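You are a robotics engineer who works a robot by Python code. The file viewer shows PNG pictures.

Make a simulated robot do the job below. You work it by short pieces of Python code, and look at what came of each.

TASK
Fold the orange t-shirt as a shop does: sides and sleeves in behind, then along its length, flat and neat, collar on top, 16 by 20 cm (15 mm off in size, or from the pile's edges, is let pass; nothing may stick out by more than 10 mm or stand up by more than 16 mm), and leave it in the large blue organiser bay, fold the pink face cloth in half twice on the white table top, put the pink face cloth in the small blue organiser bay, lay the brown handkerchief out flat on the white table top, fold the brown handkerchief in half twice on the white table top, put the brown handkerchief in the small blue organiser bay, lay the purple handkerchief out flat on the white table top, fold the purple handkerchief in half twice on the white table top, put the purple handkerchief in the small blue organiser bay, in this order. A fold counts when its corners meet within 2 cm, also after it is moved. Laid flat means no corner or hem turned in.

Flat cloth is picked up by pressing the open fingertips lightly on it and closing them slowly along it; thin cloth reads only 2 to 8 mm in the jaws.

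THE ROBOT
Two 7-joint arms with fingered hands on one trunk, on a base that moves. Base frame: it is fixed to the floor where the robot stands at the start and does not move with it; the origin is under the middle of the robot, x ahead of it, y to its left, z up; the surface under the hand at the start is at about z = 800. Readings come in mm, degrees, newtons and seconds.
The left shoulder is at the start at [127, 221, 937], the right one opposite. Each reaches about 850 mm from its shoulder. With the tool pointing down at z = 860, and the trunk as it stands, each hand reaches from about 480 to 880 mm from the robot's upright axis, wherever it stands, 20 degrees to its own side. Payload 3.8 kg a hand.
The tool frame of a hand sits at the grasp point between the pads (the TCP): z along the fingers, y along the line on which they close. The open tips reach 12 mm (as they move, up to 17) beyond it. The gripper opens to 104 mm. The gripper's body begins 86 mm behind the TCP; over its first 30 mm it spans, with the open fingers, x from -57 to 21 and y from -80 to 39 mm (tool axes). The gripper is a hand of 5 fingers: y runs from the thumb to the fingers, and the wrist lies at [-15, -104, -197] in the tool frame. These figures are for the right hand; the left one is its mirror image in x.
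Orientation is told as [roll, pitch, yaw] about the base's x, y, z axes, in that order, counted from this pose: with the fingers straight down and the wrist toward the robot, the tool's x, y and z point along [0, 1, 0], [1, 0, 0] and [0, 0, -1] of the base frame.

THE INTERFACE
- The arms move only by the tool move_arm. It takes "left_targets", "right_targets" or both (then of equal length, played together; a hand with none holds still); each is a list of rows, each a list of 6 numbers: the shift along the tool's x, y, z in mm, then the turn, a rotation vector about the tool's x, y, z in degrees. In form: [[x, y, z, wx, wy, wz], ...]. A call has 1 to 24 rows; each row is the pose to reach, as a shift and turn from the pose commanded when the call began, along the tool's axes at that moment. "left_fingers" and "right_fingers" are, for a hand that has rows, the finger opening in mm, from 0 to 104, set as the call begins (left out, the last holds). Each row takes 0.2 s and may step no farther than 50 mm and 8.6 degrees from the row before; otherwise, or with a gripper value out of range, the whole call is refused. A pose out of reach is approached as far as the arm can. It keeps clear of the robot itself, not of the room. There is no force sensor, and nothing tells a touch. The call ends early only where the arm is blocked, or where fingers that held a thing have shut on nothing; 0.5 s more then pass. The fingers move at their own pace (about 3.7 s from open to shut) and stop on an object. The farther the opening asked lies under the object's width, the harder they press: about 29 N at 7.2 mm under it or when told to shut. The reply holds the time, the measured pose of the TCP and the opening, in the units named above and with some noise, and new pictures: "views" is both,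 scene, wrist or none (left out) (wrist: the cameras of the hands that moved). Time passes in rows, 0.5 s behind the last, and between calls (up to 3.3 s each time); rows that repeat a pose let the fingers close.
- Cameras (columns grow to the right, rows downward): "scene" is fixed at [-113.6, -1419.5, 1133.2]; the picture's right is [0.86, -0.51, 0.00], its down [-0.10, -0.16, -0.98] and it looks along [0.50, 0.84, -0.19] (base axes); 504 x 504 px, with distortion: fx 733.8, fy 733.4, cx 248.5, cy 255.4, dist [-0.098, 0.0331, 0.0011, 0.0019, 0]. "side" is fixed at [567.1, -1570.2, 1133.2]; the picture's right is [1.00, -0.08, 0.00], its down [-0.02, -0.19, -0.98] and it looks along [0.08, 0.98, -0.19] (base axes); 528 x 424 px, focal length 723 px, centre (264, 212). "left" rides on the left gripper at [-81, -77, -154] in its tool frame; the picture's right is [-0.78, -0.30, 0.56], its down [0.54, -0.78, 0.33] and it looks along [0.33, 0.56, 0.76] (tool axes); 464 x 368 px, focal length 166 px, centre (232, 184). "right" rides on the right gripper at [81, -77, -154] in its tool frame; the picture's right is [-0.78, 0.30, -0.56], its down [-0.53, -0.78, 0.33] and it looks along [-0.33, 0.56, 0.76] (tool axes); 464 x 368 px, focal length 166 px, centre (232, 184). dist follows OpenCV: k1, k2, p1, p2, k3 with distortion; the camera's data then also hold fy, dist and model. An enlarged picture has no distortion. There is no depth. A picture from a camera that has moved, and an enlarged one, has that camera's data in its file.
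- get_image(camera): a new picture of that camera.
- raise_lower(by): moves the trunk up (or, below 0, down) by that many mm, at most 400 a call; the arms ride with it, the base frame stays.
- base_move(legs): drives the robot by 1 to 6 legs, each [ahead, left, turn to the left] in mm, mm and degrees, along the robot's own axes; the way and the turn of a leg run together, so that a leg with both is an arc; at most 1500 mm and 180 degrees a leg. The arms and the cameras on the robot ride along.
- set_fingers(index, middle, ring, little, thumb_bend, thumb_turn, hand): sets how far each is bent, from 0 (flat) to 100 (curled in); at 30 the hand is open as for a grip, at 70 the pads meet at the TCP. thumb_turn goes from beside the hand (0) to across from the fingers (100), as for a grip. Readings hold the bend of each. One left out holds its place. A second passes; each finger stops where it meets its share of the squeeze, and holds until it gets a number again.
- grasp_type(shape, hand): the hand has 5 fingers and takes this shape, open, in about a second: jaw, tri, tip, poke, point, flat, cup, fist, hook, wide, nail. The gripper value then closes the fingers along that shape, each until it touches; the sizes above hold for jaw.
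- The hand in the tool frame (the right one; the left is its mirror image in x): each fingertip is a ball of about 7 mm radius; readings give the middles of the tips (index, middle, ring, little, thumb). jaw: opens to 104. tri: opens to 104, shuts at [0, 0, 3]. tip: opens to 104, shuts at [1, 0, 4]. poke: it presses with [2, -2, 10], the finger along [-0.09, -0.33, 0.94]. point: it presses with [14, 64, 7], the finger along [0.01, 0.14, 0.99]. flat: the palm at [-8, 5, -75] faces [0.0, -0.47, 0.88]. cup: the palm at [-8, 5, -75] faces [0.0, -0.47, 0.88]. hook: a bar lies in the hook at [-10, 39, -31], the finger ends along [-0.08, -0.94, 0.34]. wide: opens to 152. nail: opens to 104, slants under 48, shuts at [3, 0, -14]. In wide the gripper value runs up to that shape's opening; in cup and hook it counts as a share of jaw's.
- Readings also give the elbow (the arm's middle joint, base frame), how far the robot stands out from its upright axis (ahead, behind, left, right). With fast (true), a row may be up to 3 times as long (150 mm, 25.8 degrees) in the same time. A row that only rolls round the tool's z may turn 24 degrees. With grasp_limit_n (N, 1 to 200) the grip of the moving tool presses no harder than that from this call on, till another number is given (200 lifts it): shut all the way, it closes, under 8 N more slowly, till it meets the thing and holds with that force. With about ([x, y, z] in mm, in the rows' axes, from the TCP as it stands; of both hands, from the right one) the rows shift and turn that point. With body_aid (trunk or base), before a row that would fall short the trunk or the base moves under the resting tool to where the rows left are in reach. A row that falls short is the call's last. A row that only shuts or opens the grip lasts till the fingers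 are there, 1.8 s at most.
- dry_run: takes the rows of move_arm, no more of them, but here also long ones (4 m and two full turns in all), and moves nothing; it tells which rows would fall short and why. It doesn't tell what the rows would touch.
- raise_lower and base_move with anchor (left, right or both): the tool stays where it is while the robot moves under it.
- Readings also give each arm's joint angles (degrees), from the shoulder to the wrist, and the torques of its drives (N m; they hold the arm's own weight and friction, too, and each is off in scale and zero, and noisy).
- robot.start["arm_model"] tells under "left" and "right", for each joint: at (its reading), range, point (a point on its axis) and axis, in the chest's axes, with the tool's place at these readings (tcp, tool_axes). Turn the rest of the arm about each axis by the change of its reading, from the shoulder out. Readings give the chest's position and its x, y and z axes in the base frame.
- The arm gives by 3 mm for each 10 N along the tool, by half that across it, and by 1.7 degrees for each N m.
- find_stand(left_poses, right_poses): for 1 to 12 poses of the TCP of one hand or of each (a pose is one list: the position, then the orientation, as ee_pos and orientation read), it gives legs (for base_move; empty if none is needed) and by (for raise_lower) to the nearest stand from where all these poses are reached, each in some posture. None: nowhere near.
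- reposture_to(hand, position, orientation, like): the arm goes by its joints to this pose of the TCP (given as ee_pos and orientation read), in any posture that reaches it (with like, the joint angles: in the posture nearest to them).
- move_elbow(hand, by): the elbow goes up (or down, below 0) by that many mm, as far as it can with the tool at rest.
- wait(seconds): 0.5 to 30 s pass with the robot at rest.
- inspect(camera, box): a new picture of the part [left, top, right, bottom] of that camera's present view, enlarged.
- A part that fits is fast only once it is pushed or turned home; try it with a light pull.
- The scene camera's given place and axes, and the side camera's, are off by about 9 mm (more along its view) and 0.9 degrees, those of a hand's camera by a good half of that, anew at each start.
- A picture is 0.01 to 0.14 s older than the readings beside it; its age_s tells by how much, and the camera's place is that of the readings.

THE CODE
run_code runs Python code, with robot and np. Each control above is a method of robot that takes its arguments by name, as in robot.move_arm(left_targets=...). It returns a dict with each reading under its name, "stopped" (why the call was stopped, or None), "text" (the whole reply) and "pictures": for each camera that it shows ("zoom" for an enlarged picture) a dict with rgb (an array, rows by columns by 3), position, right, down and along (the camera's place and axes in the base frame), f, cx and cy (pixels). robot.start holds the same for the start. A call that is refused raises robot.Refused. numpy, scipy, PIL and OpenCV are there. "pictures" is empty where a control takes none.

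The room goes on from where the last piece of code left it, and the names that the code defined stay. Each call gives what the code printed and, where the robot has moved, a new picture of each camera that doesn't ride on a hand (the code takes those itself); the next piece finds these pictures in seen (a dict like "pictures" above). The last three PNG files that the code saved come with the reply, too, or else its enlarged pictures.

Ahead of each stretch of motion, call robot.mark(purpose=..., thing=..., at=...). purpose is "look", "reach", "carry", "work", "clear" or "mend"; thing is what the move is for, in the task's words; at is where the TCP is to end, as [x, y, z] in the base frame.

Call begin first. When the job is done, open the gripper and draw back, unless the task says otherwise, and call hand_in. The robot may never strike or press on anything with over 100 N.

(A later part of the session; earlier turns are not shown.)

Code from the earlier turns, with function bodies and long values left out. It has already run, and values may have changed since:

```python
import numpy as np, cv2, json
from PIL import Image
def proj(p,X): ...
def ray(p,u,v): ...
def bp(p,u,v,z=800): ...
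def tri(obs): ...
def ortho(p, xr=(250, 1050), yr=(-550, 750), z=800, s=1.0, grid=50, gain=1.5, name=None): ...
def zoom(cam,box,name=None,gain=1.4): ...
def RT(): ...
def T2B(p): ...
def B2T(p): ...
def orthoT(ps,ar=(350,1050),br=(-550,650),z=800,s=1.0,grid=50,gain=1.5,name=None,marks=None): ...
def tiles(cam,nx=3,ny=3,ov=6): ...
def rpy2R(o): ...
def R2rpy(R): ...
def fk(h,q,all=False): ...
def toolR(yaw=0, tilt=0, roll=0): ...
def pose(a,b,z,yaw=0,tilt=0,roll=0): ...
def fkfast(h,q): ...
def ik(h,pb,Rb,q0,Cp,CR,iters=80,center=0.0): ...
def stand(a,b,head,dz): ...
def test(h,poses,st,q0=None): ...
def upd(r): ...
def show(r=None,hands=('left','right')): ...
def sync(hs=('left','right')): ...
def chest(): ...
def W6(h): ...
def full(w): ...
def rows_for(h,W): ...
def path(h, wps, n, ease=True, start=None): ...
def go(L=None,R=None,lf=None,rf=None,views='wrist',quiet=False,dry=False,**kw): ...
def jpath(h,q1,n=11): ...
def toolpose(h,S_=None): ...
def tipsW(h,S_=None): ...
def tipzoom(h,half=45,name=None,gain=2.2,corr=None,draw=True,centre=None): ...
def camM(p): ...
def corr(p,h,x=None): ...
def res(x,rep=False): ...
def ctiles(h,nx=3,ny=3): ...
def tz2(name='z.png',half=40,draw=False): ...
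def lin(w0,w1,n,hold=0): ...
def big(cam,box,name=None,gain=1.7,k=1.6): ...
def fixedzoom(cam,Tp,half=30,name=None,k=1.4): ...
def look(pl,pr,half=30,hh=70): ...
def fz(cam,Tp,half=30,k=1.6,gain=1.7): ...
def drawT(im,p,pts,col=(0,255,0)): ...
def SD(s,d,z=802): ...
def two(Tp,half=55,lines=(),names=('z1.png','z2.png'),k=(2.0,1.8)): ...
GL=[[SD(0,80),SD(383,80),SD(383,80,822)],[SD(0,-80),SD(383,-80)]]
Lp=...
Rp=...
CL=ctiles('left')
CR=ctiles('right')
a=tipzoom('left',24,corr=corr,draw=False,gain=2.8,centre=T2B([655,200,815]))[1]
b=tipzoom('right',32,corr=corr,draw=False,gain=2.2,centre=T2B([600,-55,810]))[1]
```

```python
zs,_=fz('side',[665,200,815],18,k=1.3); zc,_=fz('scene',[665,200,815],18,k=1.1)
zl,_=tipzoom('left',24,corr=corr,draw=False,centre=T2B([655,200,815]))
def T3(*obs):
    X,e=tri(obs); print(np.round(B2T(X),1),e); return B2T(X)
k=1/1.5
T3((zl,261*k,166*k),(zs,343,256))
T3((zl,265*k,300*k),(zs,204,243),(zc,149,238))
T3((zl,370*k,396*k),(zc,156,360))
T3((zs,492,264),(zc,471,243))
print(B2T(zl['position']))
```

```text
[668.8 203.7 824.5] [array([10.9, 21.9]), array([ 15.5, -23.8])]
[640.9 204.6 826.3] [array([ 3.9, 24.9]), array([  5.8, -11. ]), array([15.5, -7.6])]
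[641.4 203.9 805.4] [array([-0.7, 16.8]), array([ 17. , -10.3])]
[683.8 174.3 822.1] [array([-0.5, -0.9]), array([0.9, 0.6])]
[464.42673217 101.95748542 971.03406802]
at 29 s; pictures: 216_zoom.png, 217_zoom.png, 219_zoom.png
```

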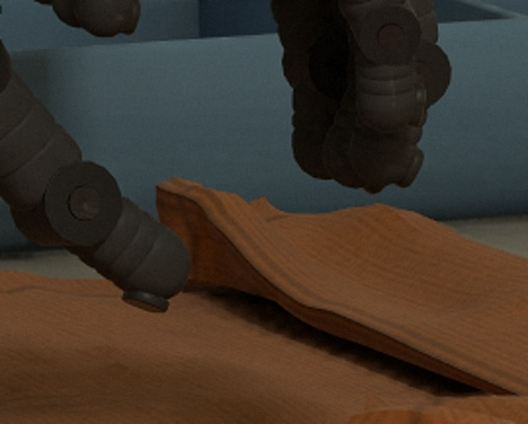

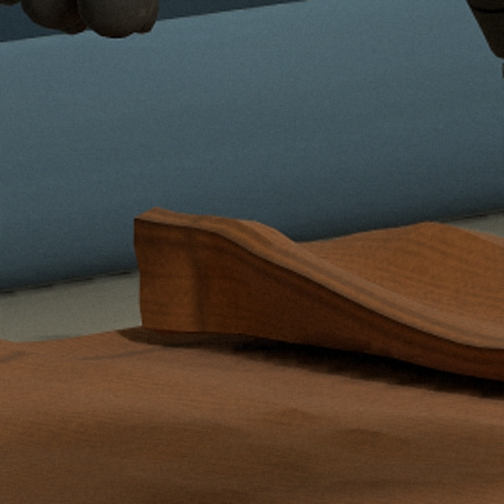

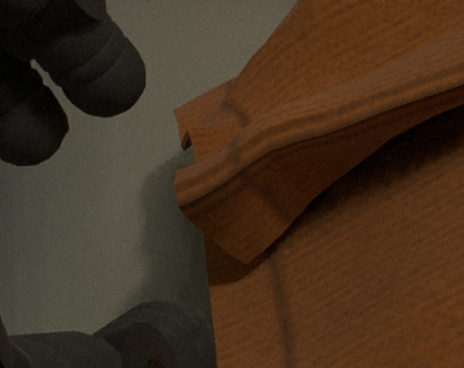

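```python
robot.mark(purpose='mend',thing='orange t-shirt',at=list(T2B([570,182,860])))
Lp=list(path('left',[[635,184,872,2,5],[654,182,855,2,-12]],8))+list(path('left',[[640,182,842,2,-12],[620,182,832,2,-12],[600,182,829,2,-12],[582,182,838,2,-11],[555,180,875,2,-5]],14,start=[654,182,855,2,-12]))
Rp=list(path('right',[[605,-66,868,2,5],[632,-62,848,2,-12]],8))+list(path('right',[[614,-62,830,2,-12],[590,-62,824,2,-12],[555,-62,823,2,-12],[535,-63,835,2,-11],[505,-70,875,2,-5]],14,start=[632,-62,848,2,-12]))
go(Lp,Rp,dry=True)
```

```text
every row is in reach
left fingertips at the last pose, as now bent (base frame): [[488.0, 353.0, 868.0], [482.0, 368.0, 868.0], [476.0, 384.0, 872.0], [474.0, 399.0, 884.0], [444.0, 342.0, 873.0]]
right fingertips at the last pose, as now bent (base frame): [[518.0, 111.0, 869.0], [524.0, 96.0, 869.0], [532.0, 80.0, 872.0], [539.0, 67.0, 885.0], [479.0, 90.0, 874.0]]
at 29 s; pictures: scene, side
```

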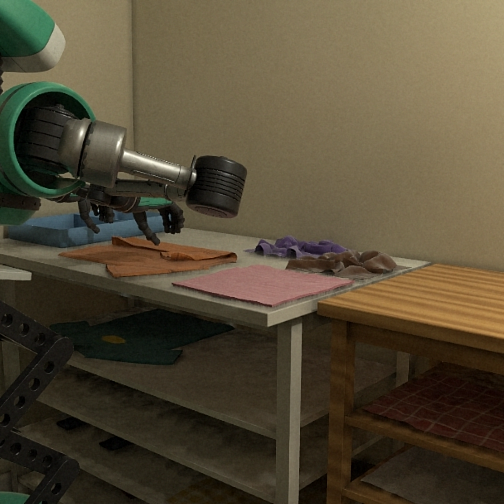

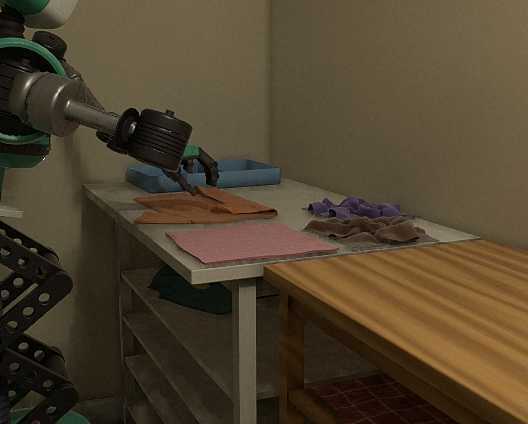

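```python
r=go(Lp,Rp)
two([650,-10,820],50,GL)
CL=ctiles('left'); CR=ctiles('right')
a=orthoT(CL,ar=(380,760),br=(0,260),s=2.4,z=808,grid=20,gain=2); b=orthoT(CR,ar=(380,760),br=(-220,60),s=2.4,z=804,grid=20)
Image.fromarray(np.hstack([a,b])).save('z3.png')
```

```text
t 33.7 base [88.2, 0.5, 18.4] chest [115.3, 11.4, 1104.3] 11.5
left T [553.6 179.9 873.9] rpyT [0.1 5.3 1.8] w 29.1 q [-29, 122, 34, 131, 67, -54, 77] elb [ 283.  434. 1207.]
right T [504.8 -70.3 874.4] rpyT [-0.1  4.7  1.9] w 30.4 q [86, 39, -79, 131, 49, -96, 84] elb [ 386. -413. 1036.]
    left meas-cmd [-1.4 -0.1 -1.1] tips [[-5.4, 22.0, 4.3], [11.0, 22.0, 3.2], [27.9, 23.0, 0.0], [0.0, -22.4, 3.3]] tq [6.4, 3.92, 8.15, -1.67, -0.65, 0.17, -0.02]
    right meas-cmd [-0.2 -0.3 -0.6] tips [[5.9, 22.0, 3.8], [-10.8, 22.7, 4.4], [-28.3, 22.4, 0.8], [0.4, -23.3, 3.1]] tq [10.26, 1.73, 8.53, 1.28, -0.72, 0.15, 0.07]
at 34 s; pictures: scene, side, z1.png, z2.png, z3.png
```

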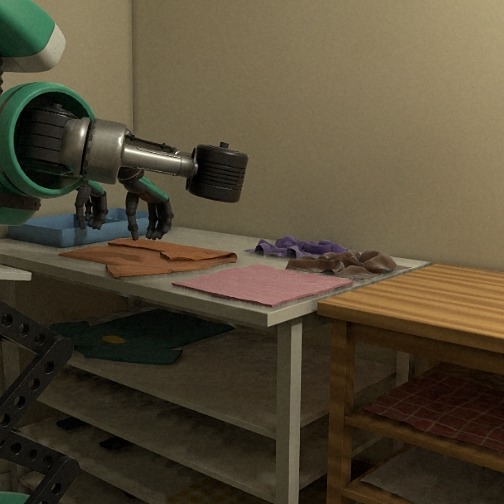

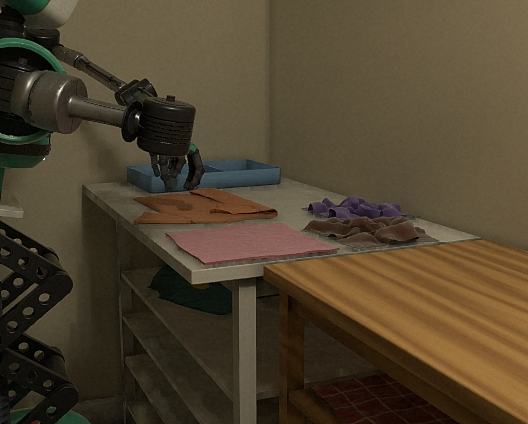

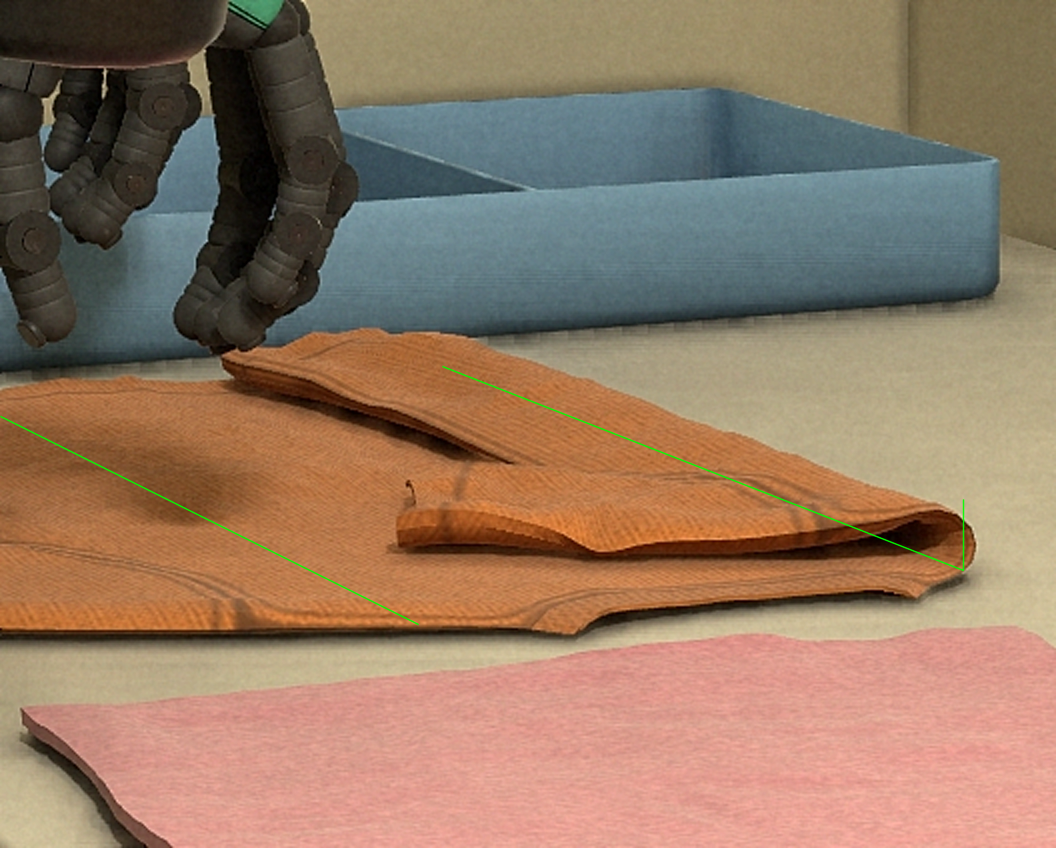

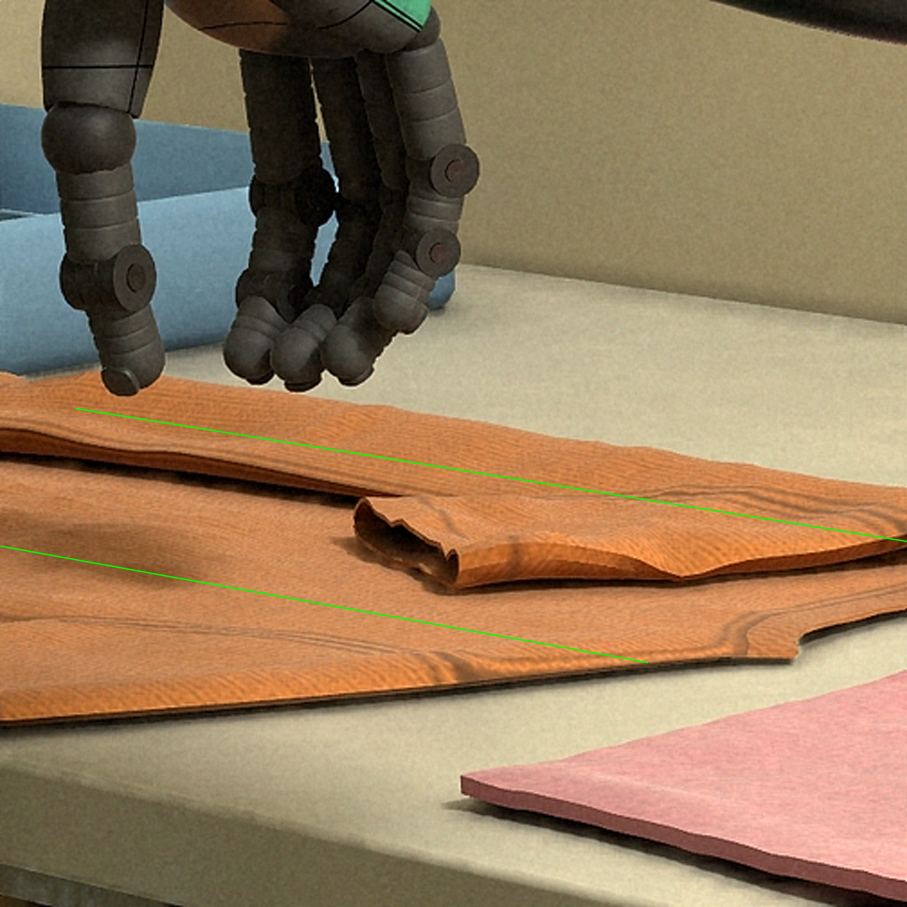

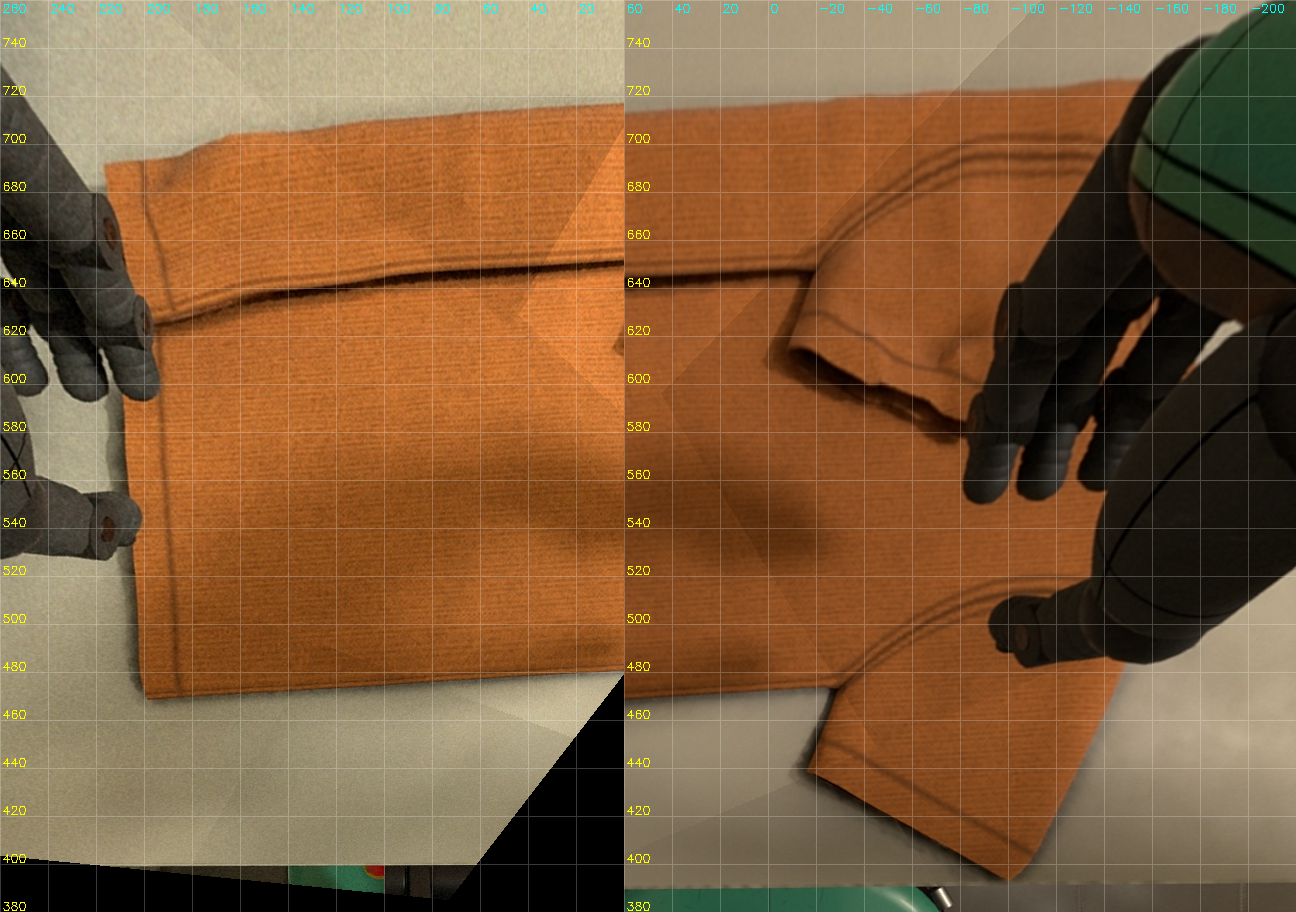

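```python
robot.mark(purpose='reach',thing='orange t-shirt',at=list(T2B([497,172,816])))
Lp=path('left',[[510,174,850,2,-1],[497,172,819,2,0.8]],7); Rp=path('right',[[452,-76,850,2,-1],[440,-77,814,2,1.3]],7)
r=go(Lp,Rp,rf=34)
tz2('z1.png',half=45)
a=fz('side',[497,172,812],20,k=1.3,gain=2.2)[1]; b=fz('side',[440,-77,812],20,k=1.3,gain=2.0)[1]; Image.fromarray(np.hstack([a,b])).save('z2.png')
```

```text
t 35.6 base [88.2, 0.5, 18.4] chest [115.3, 11.4, 1104.5] 11.5
left T [497.7 172.3 817.6] rpyT [ 0.2 -0.5  1.9] w 29.1 q [-37, 116, 28, 144, 38, -60, 96] elb [ 277.  450. 1170.]
right T [439.  -77.  813.8] rpyT [ 0.  -1.1  2. ] w 33.8 q [79, 42, -92, 144, 28, -98, 95] elb [ 367. -423. 1004.]
    left meas-cmd [ 0.7  0.3 -1.4] tips [[-5.4, 22.0, 4.3], [11.0, 22.0, 3.2], [27.9, 23.0, 0.0], [0.0, -22.4, 3.3]] tq [5.8, 2.87, 6.91, 0.04, -0.76, -0.02, -0.01]
    right meas-cmd [-1.  -0.  -0.2] tips [[6.3, 24.3, 4.1], [-11.0, 24.1, 3.5], [-28.0, 24.5, -0.3], [-0.1, -25.3, 2.6]] tq [8.83, 2.12, 7.93, 3.69, -0.77, -0.02, 0.05]
at 36 s; pictures: scene, side, z1.png, z2.png
```

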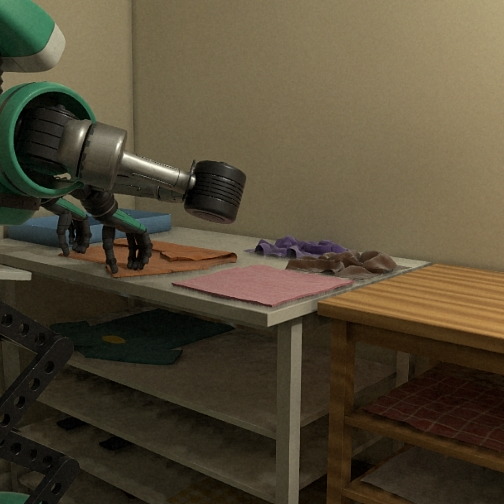

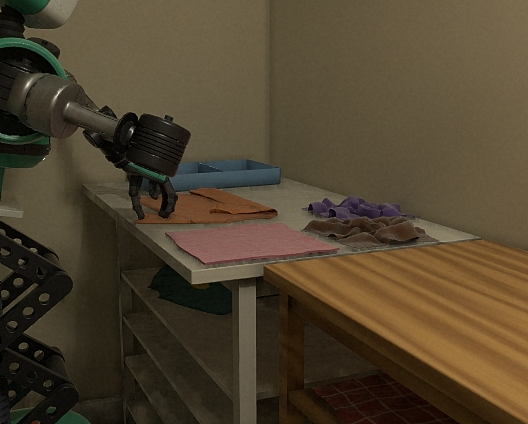

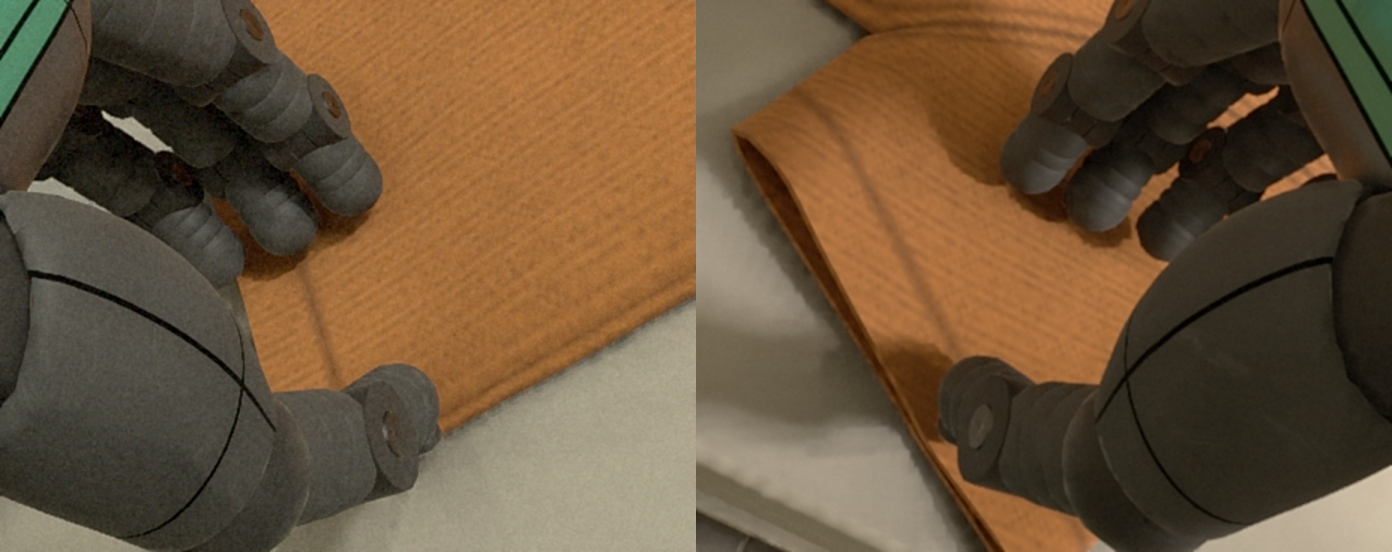

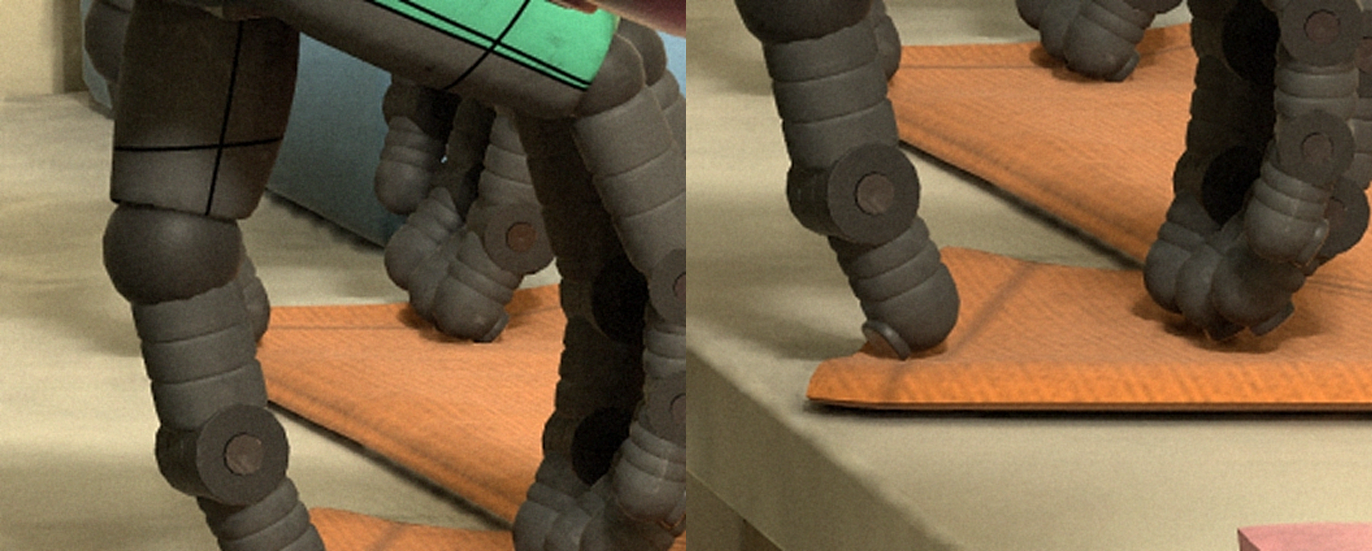

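```python
r=go([[497,172,813.5,2,0.8]],[[440,-77,809.5,2,1.3]],views=None)
```

```text
t 36.3 base [88.2, 0.5, 18.4] chest [114.5, 11.1, 1104.9] 11.4
left T [497.5 171.9 815.9] rpyT [-0.2 -1.3  1.8] w 29.8 q [-38, 116, 28, 144, 36, -59, 97] elb [ 277.  450. 1167.]
right T [439.1 -76.8 812.1] rpyT [ 0.1 -1.1  2. ] w 34.2 q [78, 42, -93, 143, 27, -98, 95] elb [ 366. -423. 1003.]
    left meas-cmd [ 0.5 -0.1  2.4] tips [[-5.4, 22.0, 4.3], [11.0, 22.0, 3.2], [27.9, 23.0, 0.0], [0.0, -22.4, 3.3]] tq [3.77, 3.07, 3.27, 0.94, 0.53, 0.13, -0.03]
    right meas-cmd [-0.9  0.2  2.6] tips [[6.3, 24.3, 4.1], [-11.0, 24.1, 3.5], [-28.0, 24.5, -0.3], [-0.1, -25.3, 2.6]] tq [7.14, 2.83, 5.62, 1.45, -0.13, 0.07, -0.04]
at 36 s; pictures: scene, side
```

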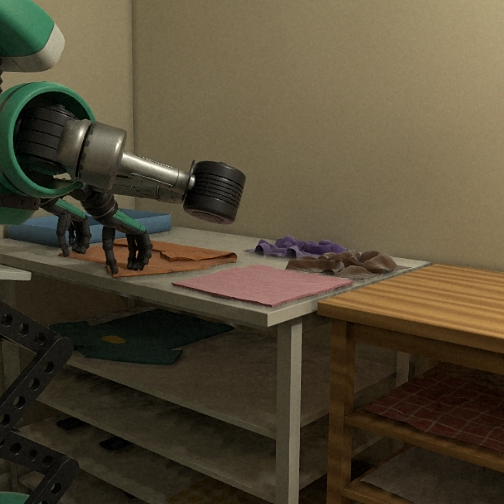

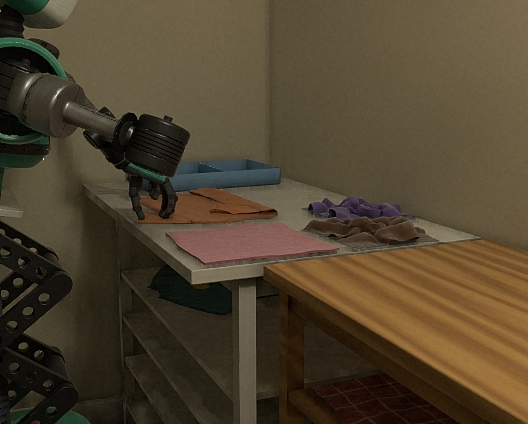

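```python
robot.mark(purpose='work',thing='orange t-shirt',at=list(T2B([568,174,838])))
Lp=lin([497,172,815.3,2,0.8],[513,172.5,815.3,2,0.8],5,3); Rp=lin([440,-77,810.5,2,1.3],[458,-76.4,810.5,2,1.3],6,2)
r=go(Lp,Rp,lf=0,rf=0)
tz2('z1.png',half=45)
a=fz('scene',[513,172,812],22,k=1.2,gain=2.2)[1]; b=fz('scene',[458,-77,812],22,k=1.2,gain=2.0)[1]; Image.fromarray(np.hstack([a,b])).save('z2.png')
Lw=[[530,173,838,2,-10],[548,173.5,843,2,-22],[568,174,838,2,-35]]; Rw=[[485,-75.5,858,2,-10],[540,-73.7,890,2,-22],[600,-71.7,868,2,-33],[620,-71,845,2,-35]]
Lp=path('left',Lw,16); Rp=path('right',Rw,16); go(Lp,Rp,dry=True);
```

```text
t 38.5 base [88.2, 0.5, 18.4] chest [114.8, 11.1, 1104.1] 11.5
left T [512.1 171.5 816.2] rpyT [-0.3 -0.9  1.8] w 0.0 q [-38, 118, 29, 141, 38, -57, 96] elb [ 285.  446. 1172.]
right T [457.5 -76.6 812.3] rpyT [ 0.1 -1.1  1.9] w 0.0 q [80, 42, -92, 141, 29, -95, 94] elb [ 369. -424. 1009.]
    left meas-cmd [-0.9 -1.   0.9] tips [[-5.6, 4.0, 4.7], [10.8, 2.2, 2.9], [27.9, -0.6, -0.6], [-0.1, -8.0, 2.6]] tq [5.06, 2.73, 5.13, -0.44, -0.56, -0.21, -0.03]
    right meas-cmd [-0.5 -0.2  1.8] tips [[6.6, 2.1, 3.9], [-11.3, 3.1, 4.1], [-27.8, -0.5, 0.3], [-1.9, -11.3, 4.1]] tq [6.96, 2.07, 5.98, 2.23, -0.51, -0.13, 0.02]
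every row is in reach
left fingertips at the last pose, as now bent (base frame): [[484.0, 343.0, 830.0], [475.0, 361.0, 833.0], [470.0, 375.0, 837.0], [472.0, 391.0, 846.0], [473.0, 346.0, 839.0]]
right fingertips at the last pose, as now bent (base frame): [[606.0, 141.0, 840.0], [612.0, 128.0, 840.0], [619.0, 108.0, 845.0], [633.0, 98.0, 854.0], [600.0, 131.0, 847.0]]
at 39 s; pictures: scene, side, z1.png, z2.png
```

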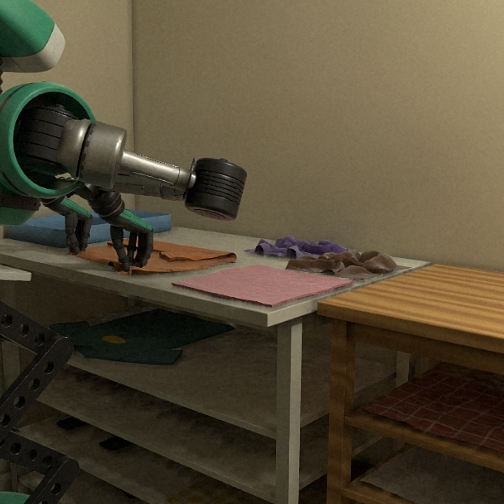

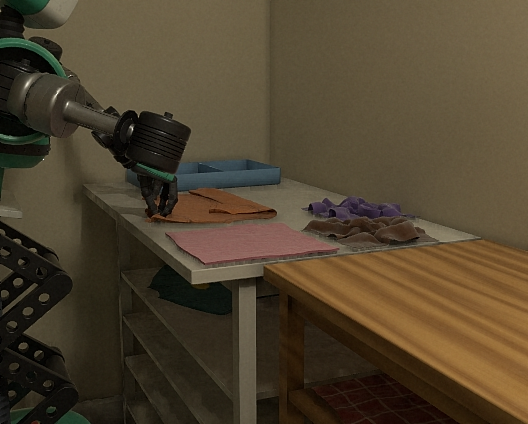

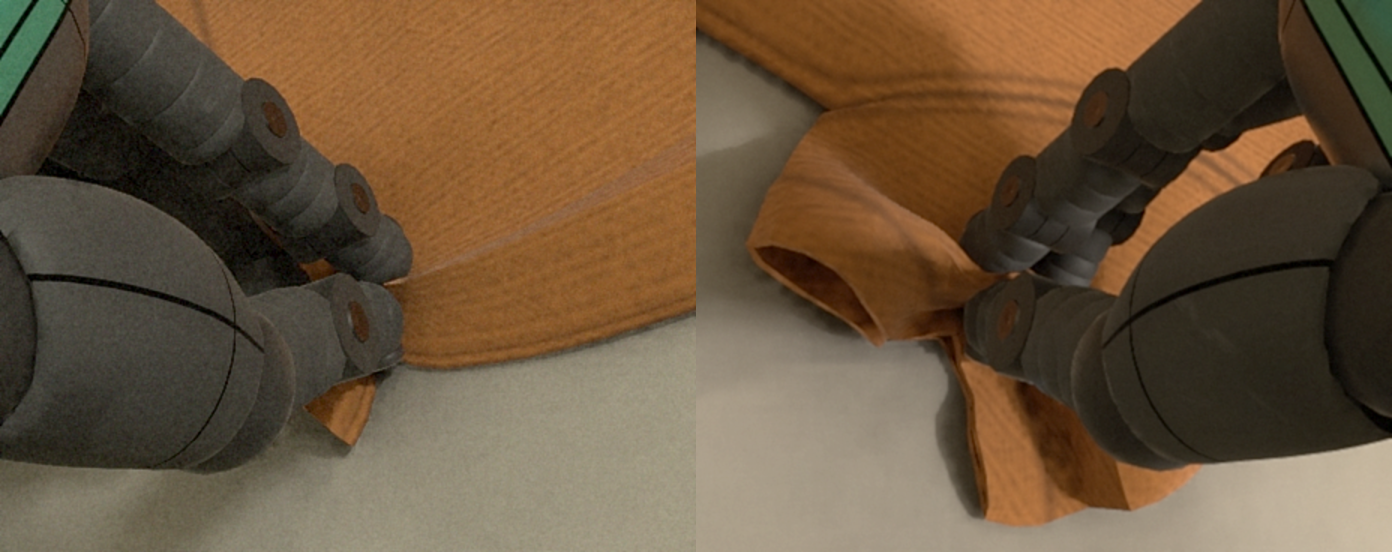

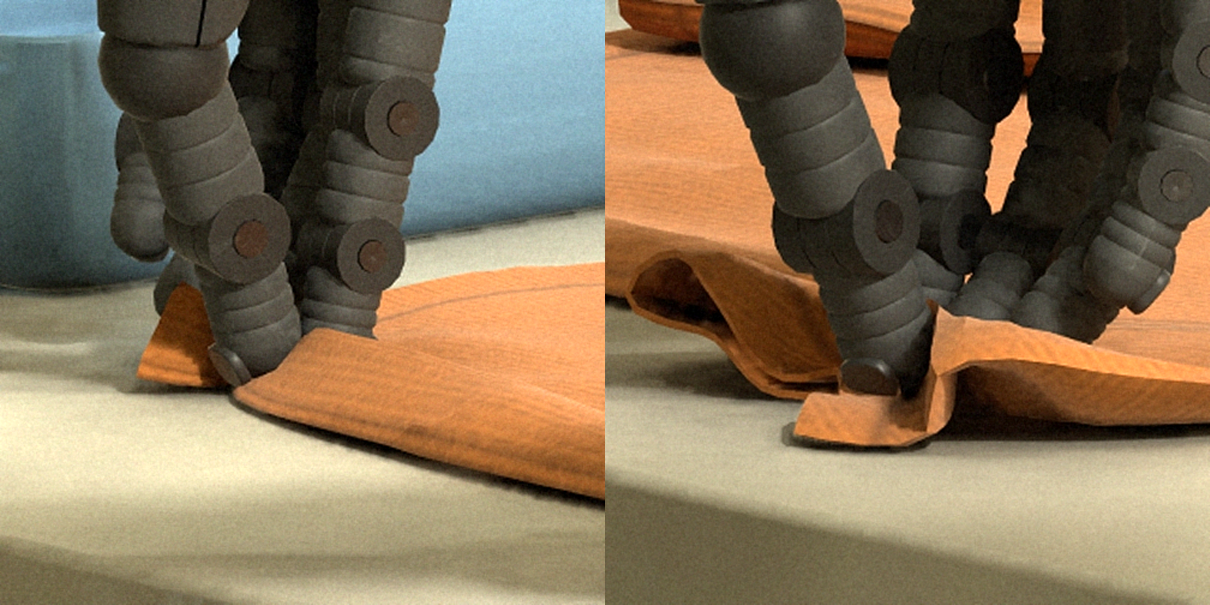

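```python
r=go(Lp,Rp)
two([590,-10,820],50,GL); tz2('z3.png',half=90)
```

```text
t 42.5 base [88.2, 0.5, 18.4] chest [115.6, 11.6, 1104.7] 11.5
left T [567.9 173.6 836.6] rpyT [-0.1 35.4  1.7] w 0.0 q [-48, 137, 43, 100, 109, -62, 46] elb [ 362.  376. 1197.]
right T [620.1 -71.3 844.3] rpyT [-0.  34.8  2. ] w 0.0 q [89, 21, -76, 77, 74, -94, 51] elb [ 427. -329. 1041.]
    left meas-cmd [-0.1 -0.4 -1.4] tips [[-6.4, 5.2, 6.1], [13.3, 1.5, 3.3], [27.9, -0.6, -0.6], [0.0, -5.6, 4.0]] tq [9.73, 1.53, 7.9, -1.79, -0.24, 0.05, 0.02]
    right meas-cmd [ 0.1 -0.3 -0.7] tips [[6.9, 3.3, 4.4], [-6.3, 3.7, 3.4], [-27.8, -0.5, 0.3], [0.6, -8.8, 3.2]] tq [14.39, 0.57, 9.51, 2.08, -0.05, 0.13, 0.03]
at 42 s; pictures: scene, side, z1.png, z2.png, z3.png
```

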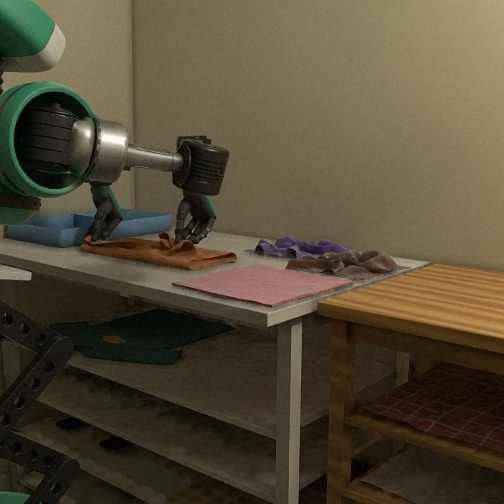

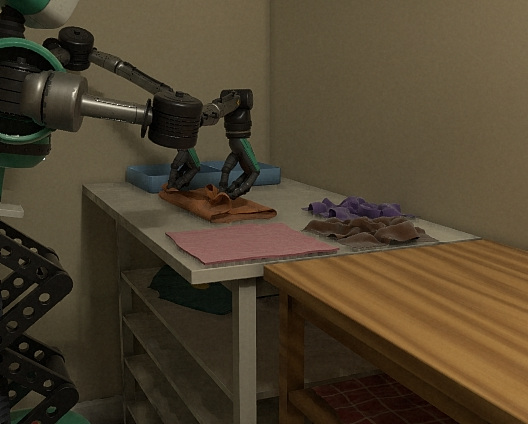

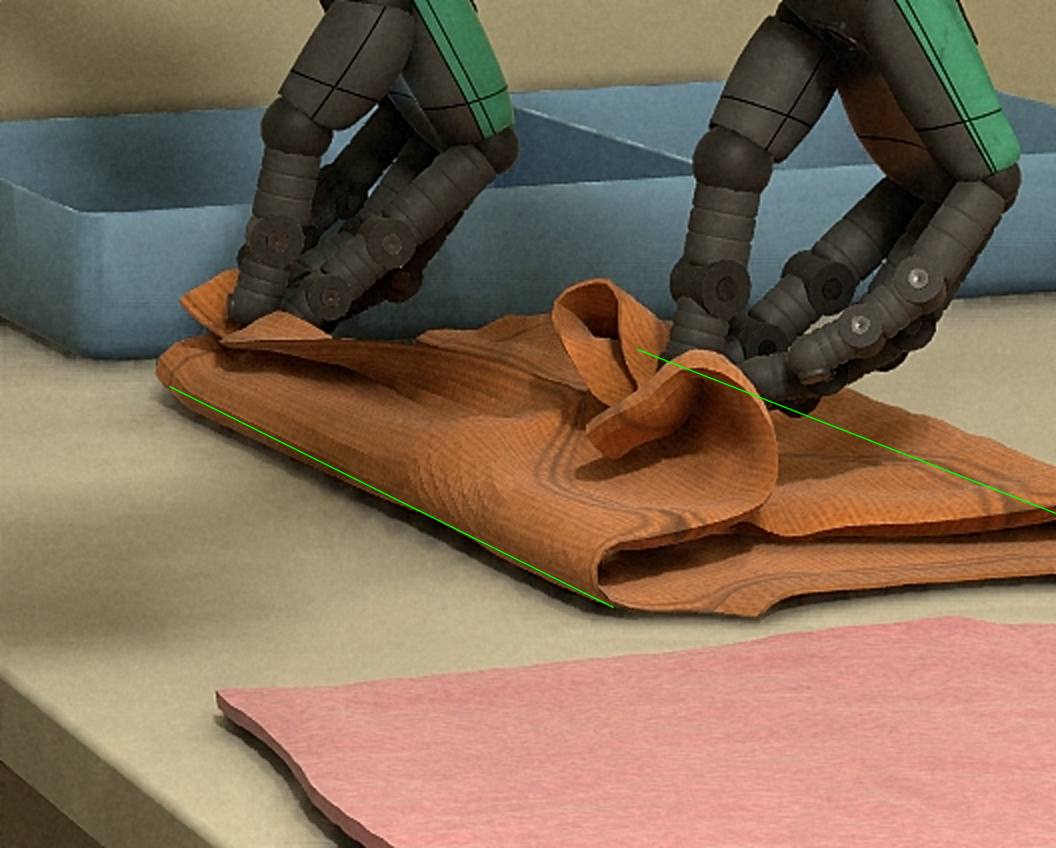

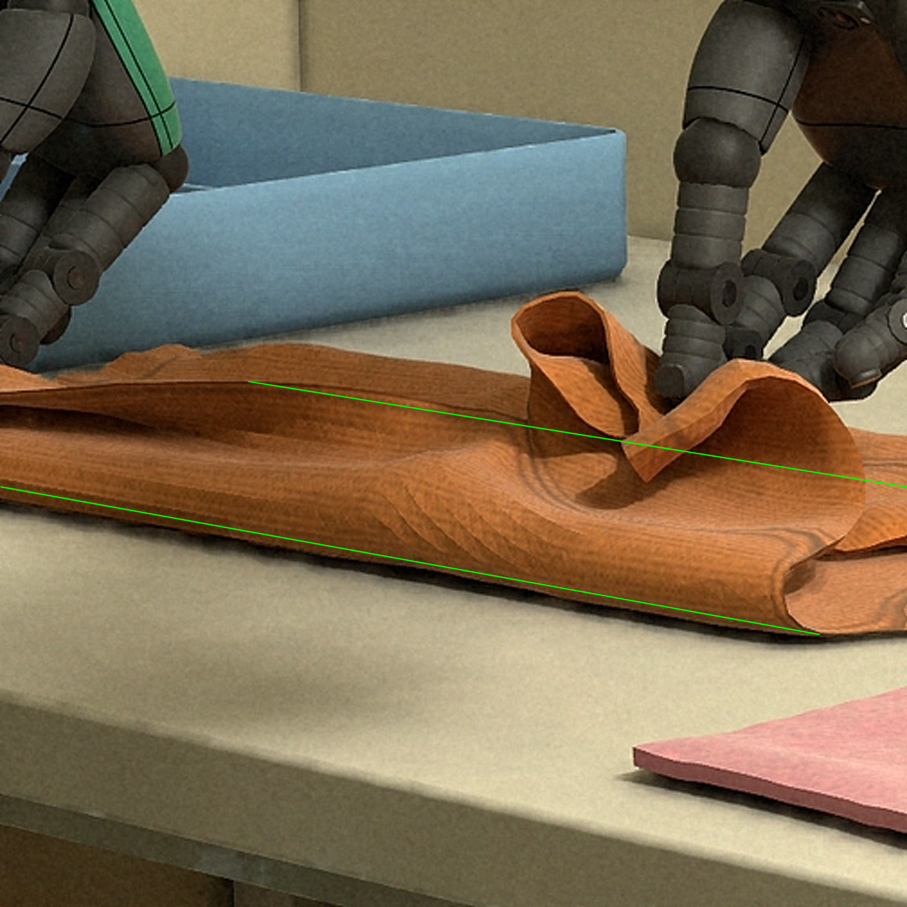

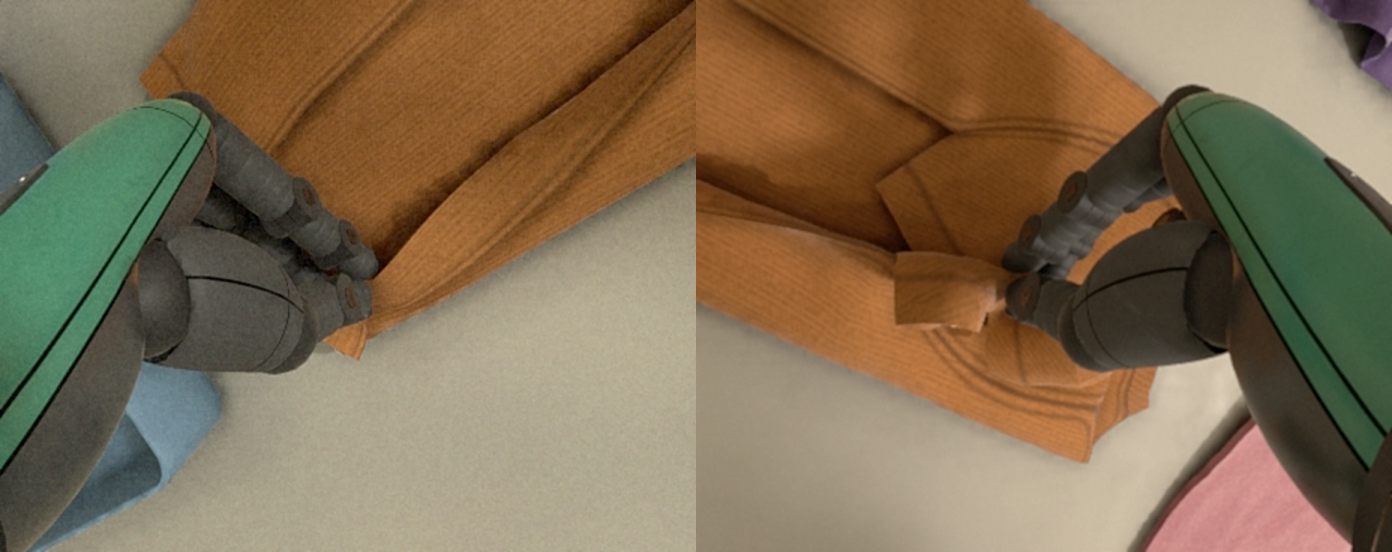

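```python
r=go([[571,174,837.5,2,-39],[573,174,837.5,2,-42]],[[623,-71,844.5,2,-39],[626,-71,844,2,-42]],views=None,quiet=True)
robot.mark(purpose='clear',thing='orange t-shirt',at=list(T2B([640,174,870])))
Lp=[[574,174,839,2,-41],[576,174,840,2,-39]]+list(path('left',[[592,174,839,2,-29],[617,174,836,2,-12],[640,174,848,2,-5],[650,174,885,2,0]],14,start=[576,174,840,2,-39]))
Rp=[[627,-71,845.5,2,-41],[629,-71,846.5,2,-39]]+list(path('right',[[648,-70,845,2,-29],[682,-69,841,2,-12],[708,-68,855,2,-5],[715,-68,895,2,0]],14,start=[629,-71,846.5,2,-39]))
r=go(Lp,Rp,lf=16,rf=16)
GL=[[SD(0,80),SD(383,80),SD(383,80,822)],[SD(0,-80),SD(383,-80),SD(383,-80,822)]]
two([620,-10,820],50,GL)
CL=ctiles('left'); CR=ctiles('right')
a=orthoT(CL,ar=(490,760),br=(0,260),s=2.4,z=814,grid=20,gain=2); b=orthoT(CR,ar=(490,760),br=(-220,120),s=2.4,z=812,grid=20)
Image.fromarray(np.hstack([a,b])).save('z3.png')
```

```text
t 47.4 base [88.2, 0.5, 18.4] chest [115.7, 11.7, 1104.3] 11.5
left T [650.  173.8 883.5] rpyT [0.1 0.  1.8] w 16.3 q [-36, 134, 36, 113, 69, -45, 76] elb [ 331.  390. 1225.]
right T [715.2 -67.5 894.5] rpyT [0.  0.1 2.2] w 16.2 q [92, 26, -78, 88, 50, -77, 59] elb [ 422. -354. 1057.]
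    left meas-cmd [-0.  -0.2 -1.5] tips [[-6.0, 15.7, 3.9], [11.1, 15.5, 3.8], [28.5, 15.8, 0.2], [0.3, -16.2, 3.2]] tq [8.69, 2.82, 8.36, -2.2, -0.74, 0.15, 0.02]
    right meas-cmd [ 0.2  0.5 -0.5] tips [[6.2, 14.9, 3.7], [-11.1, 15.2, 4.5], [-26.9, 14.8, 0.3], [-0.3, -16.0, 3.8]] tq [13.65, 1.23, 10.75, 1.6, -0.77, 0.49, 0.07]
at 47 s; pictures: scene, side, z1.png, z2.png, z3.png
```

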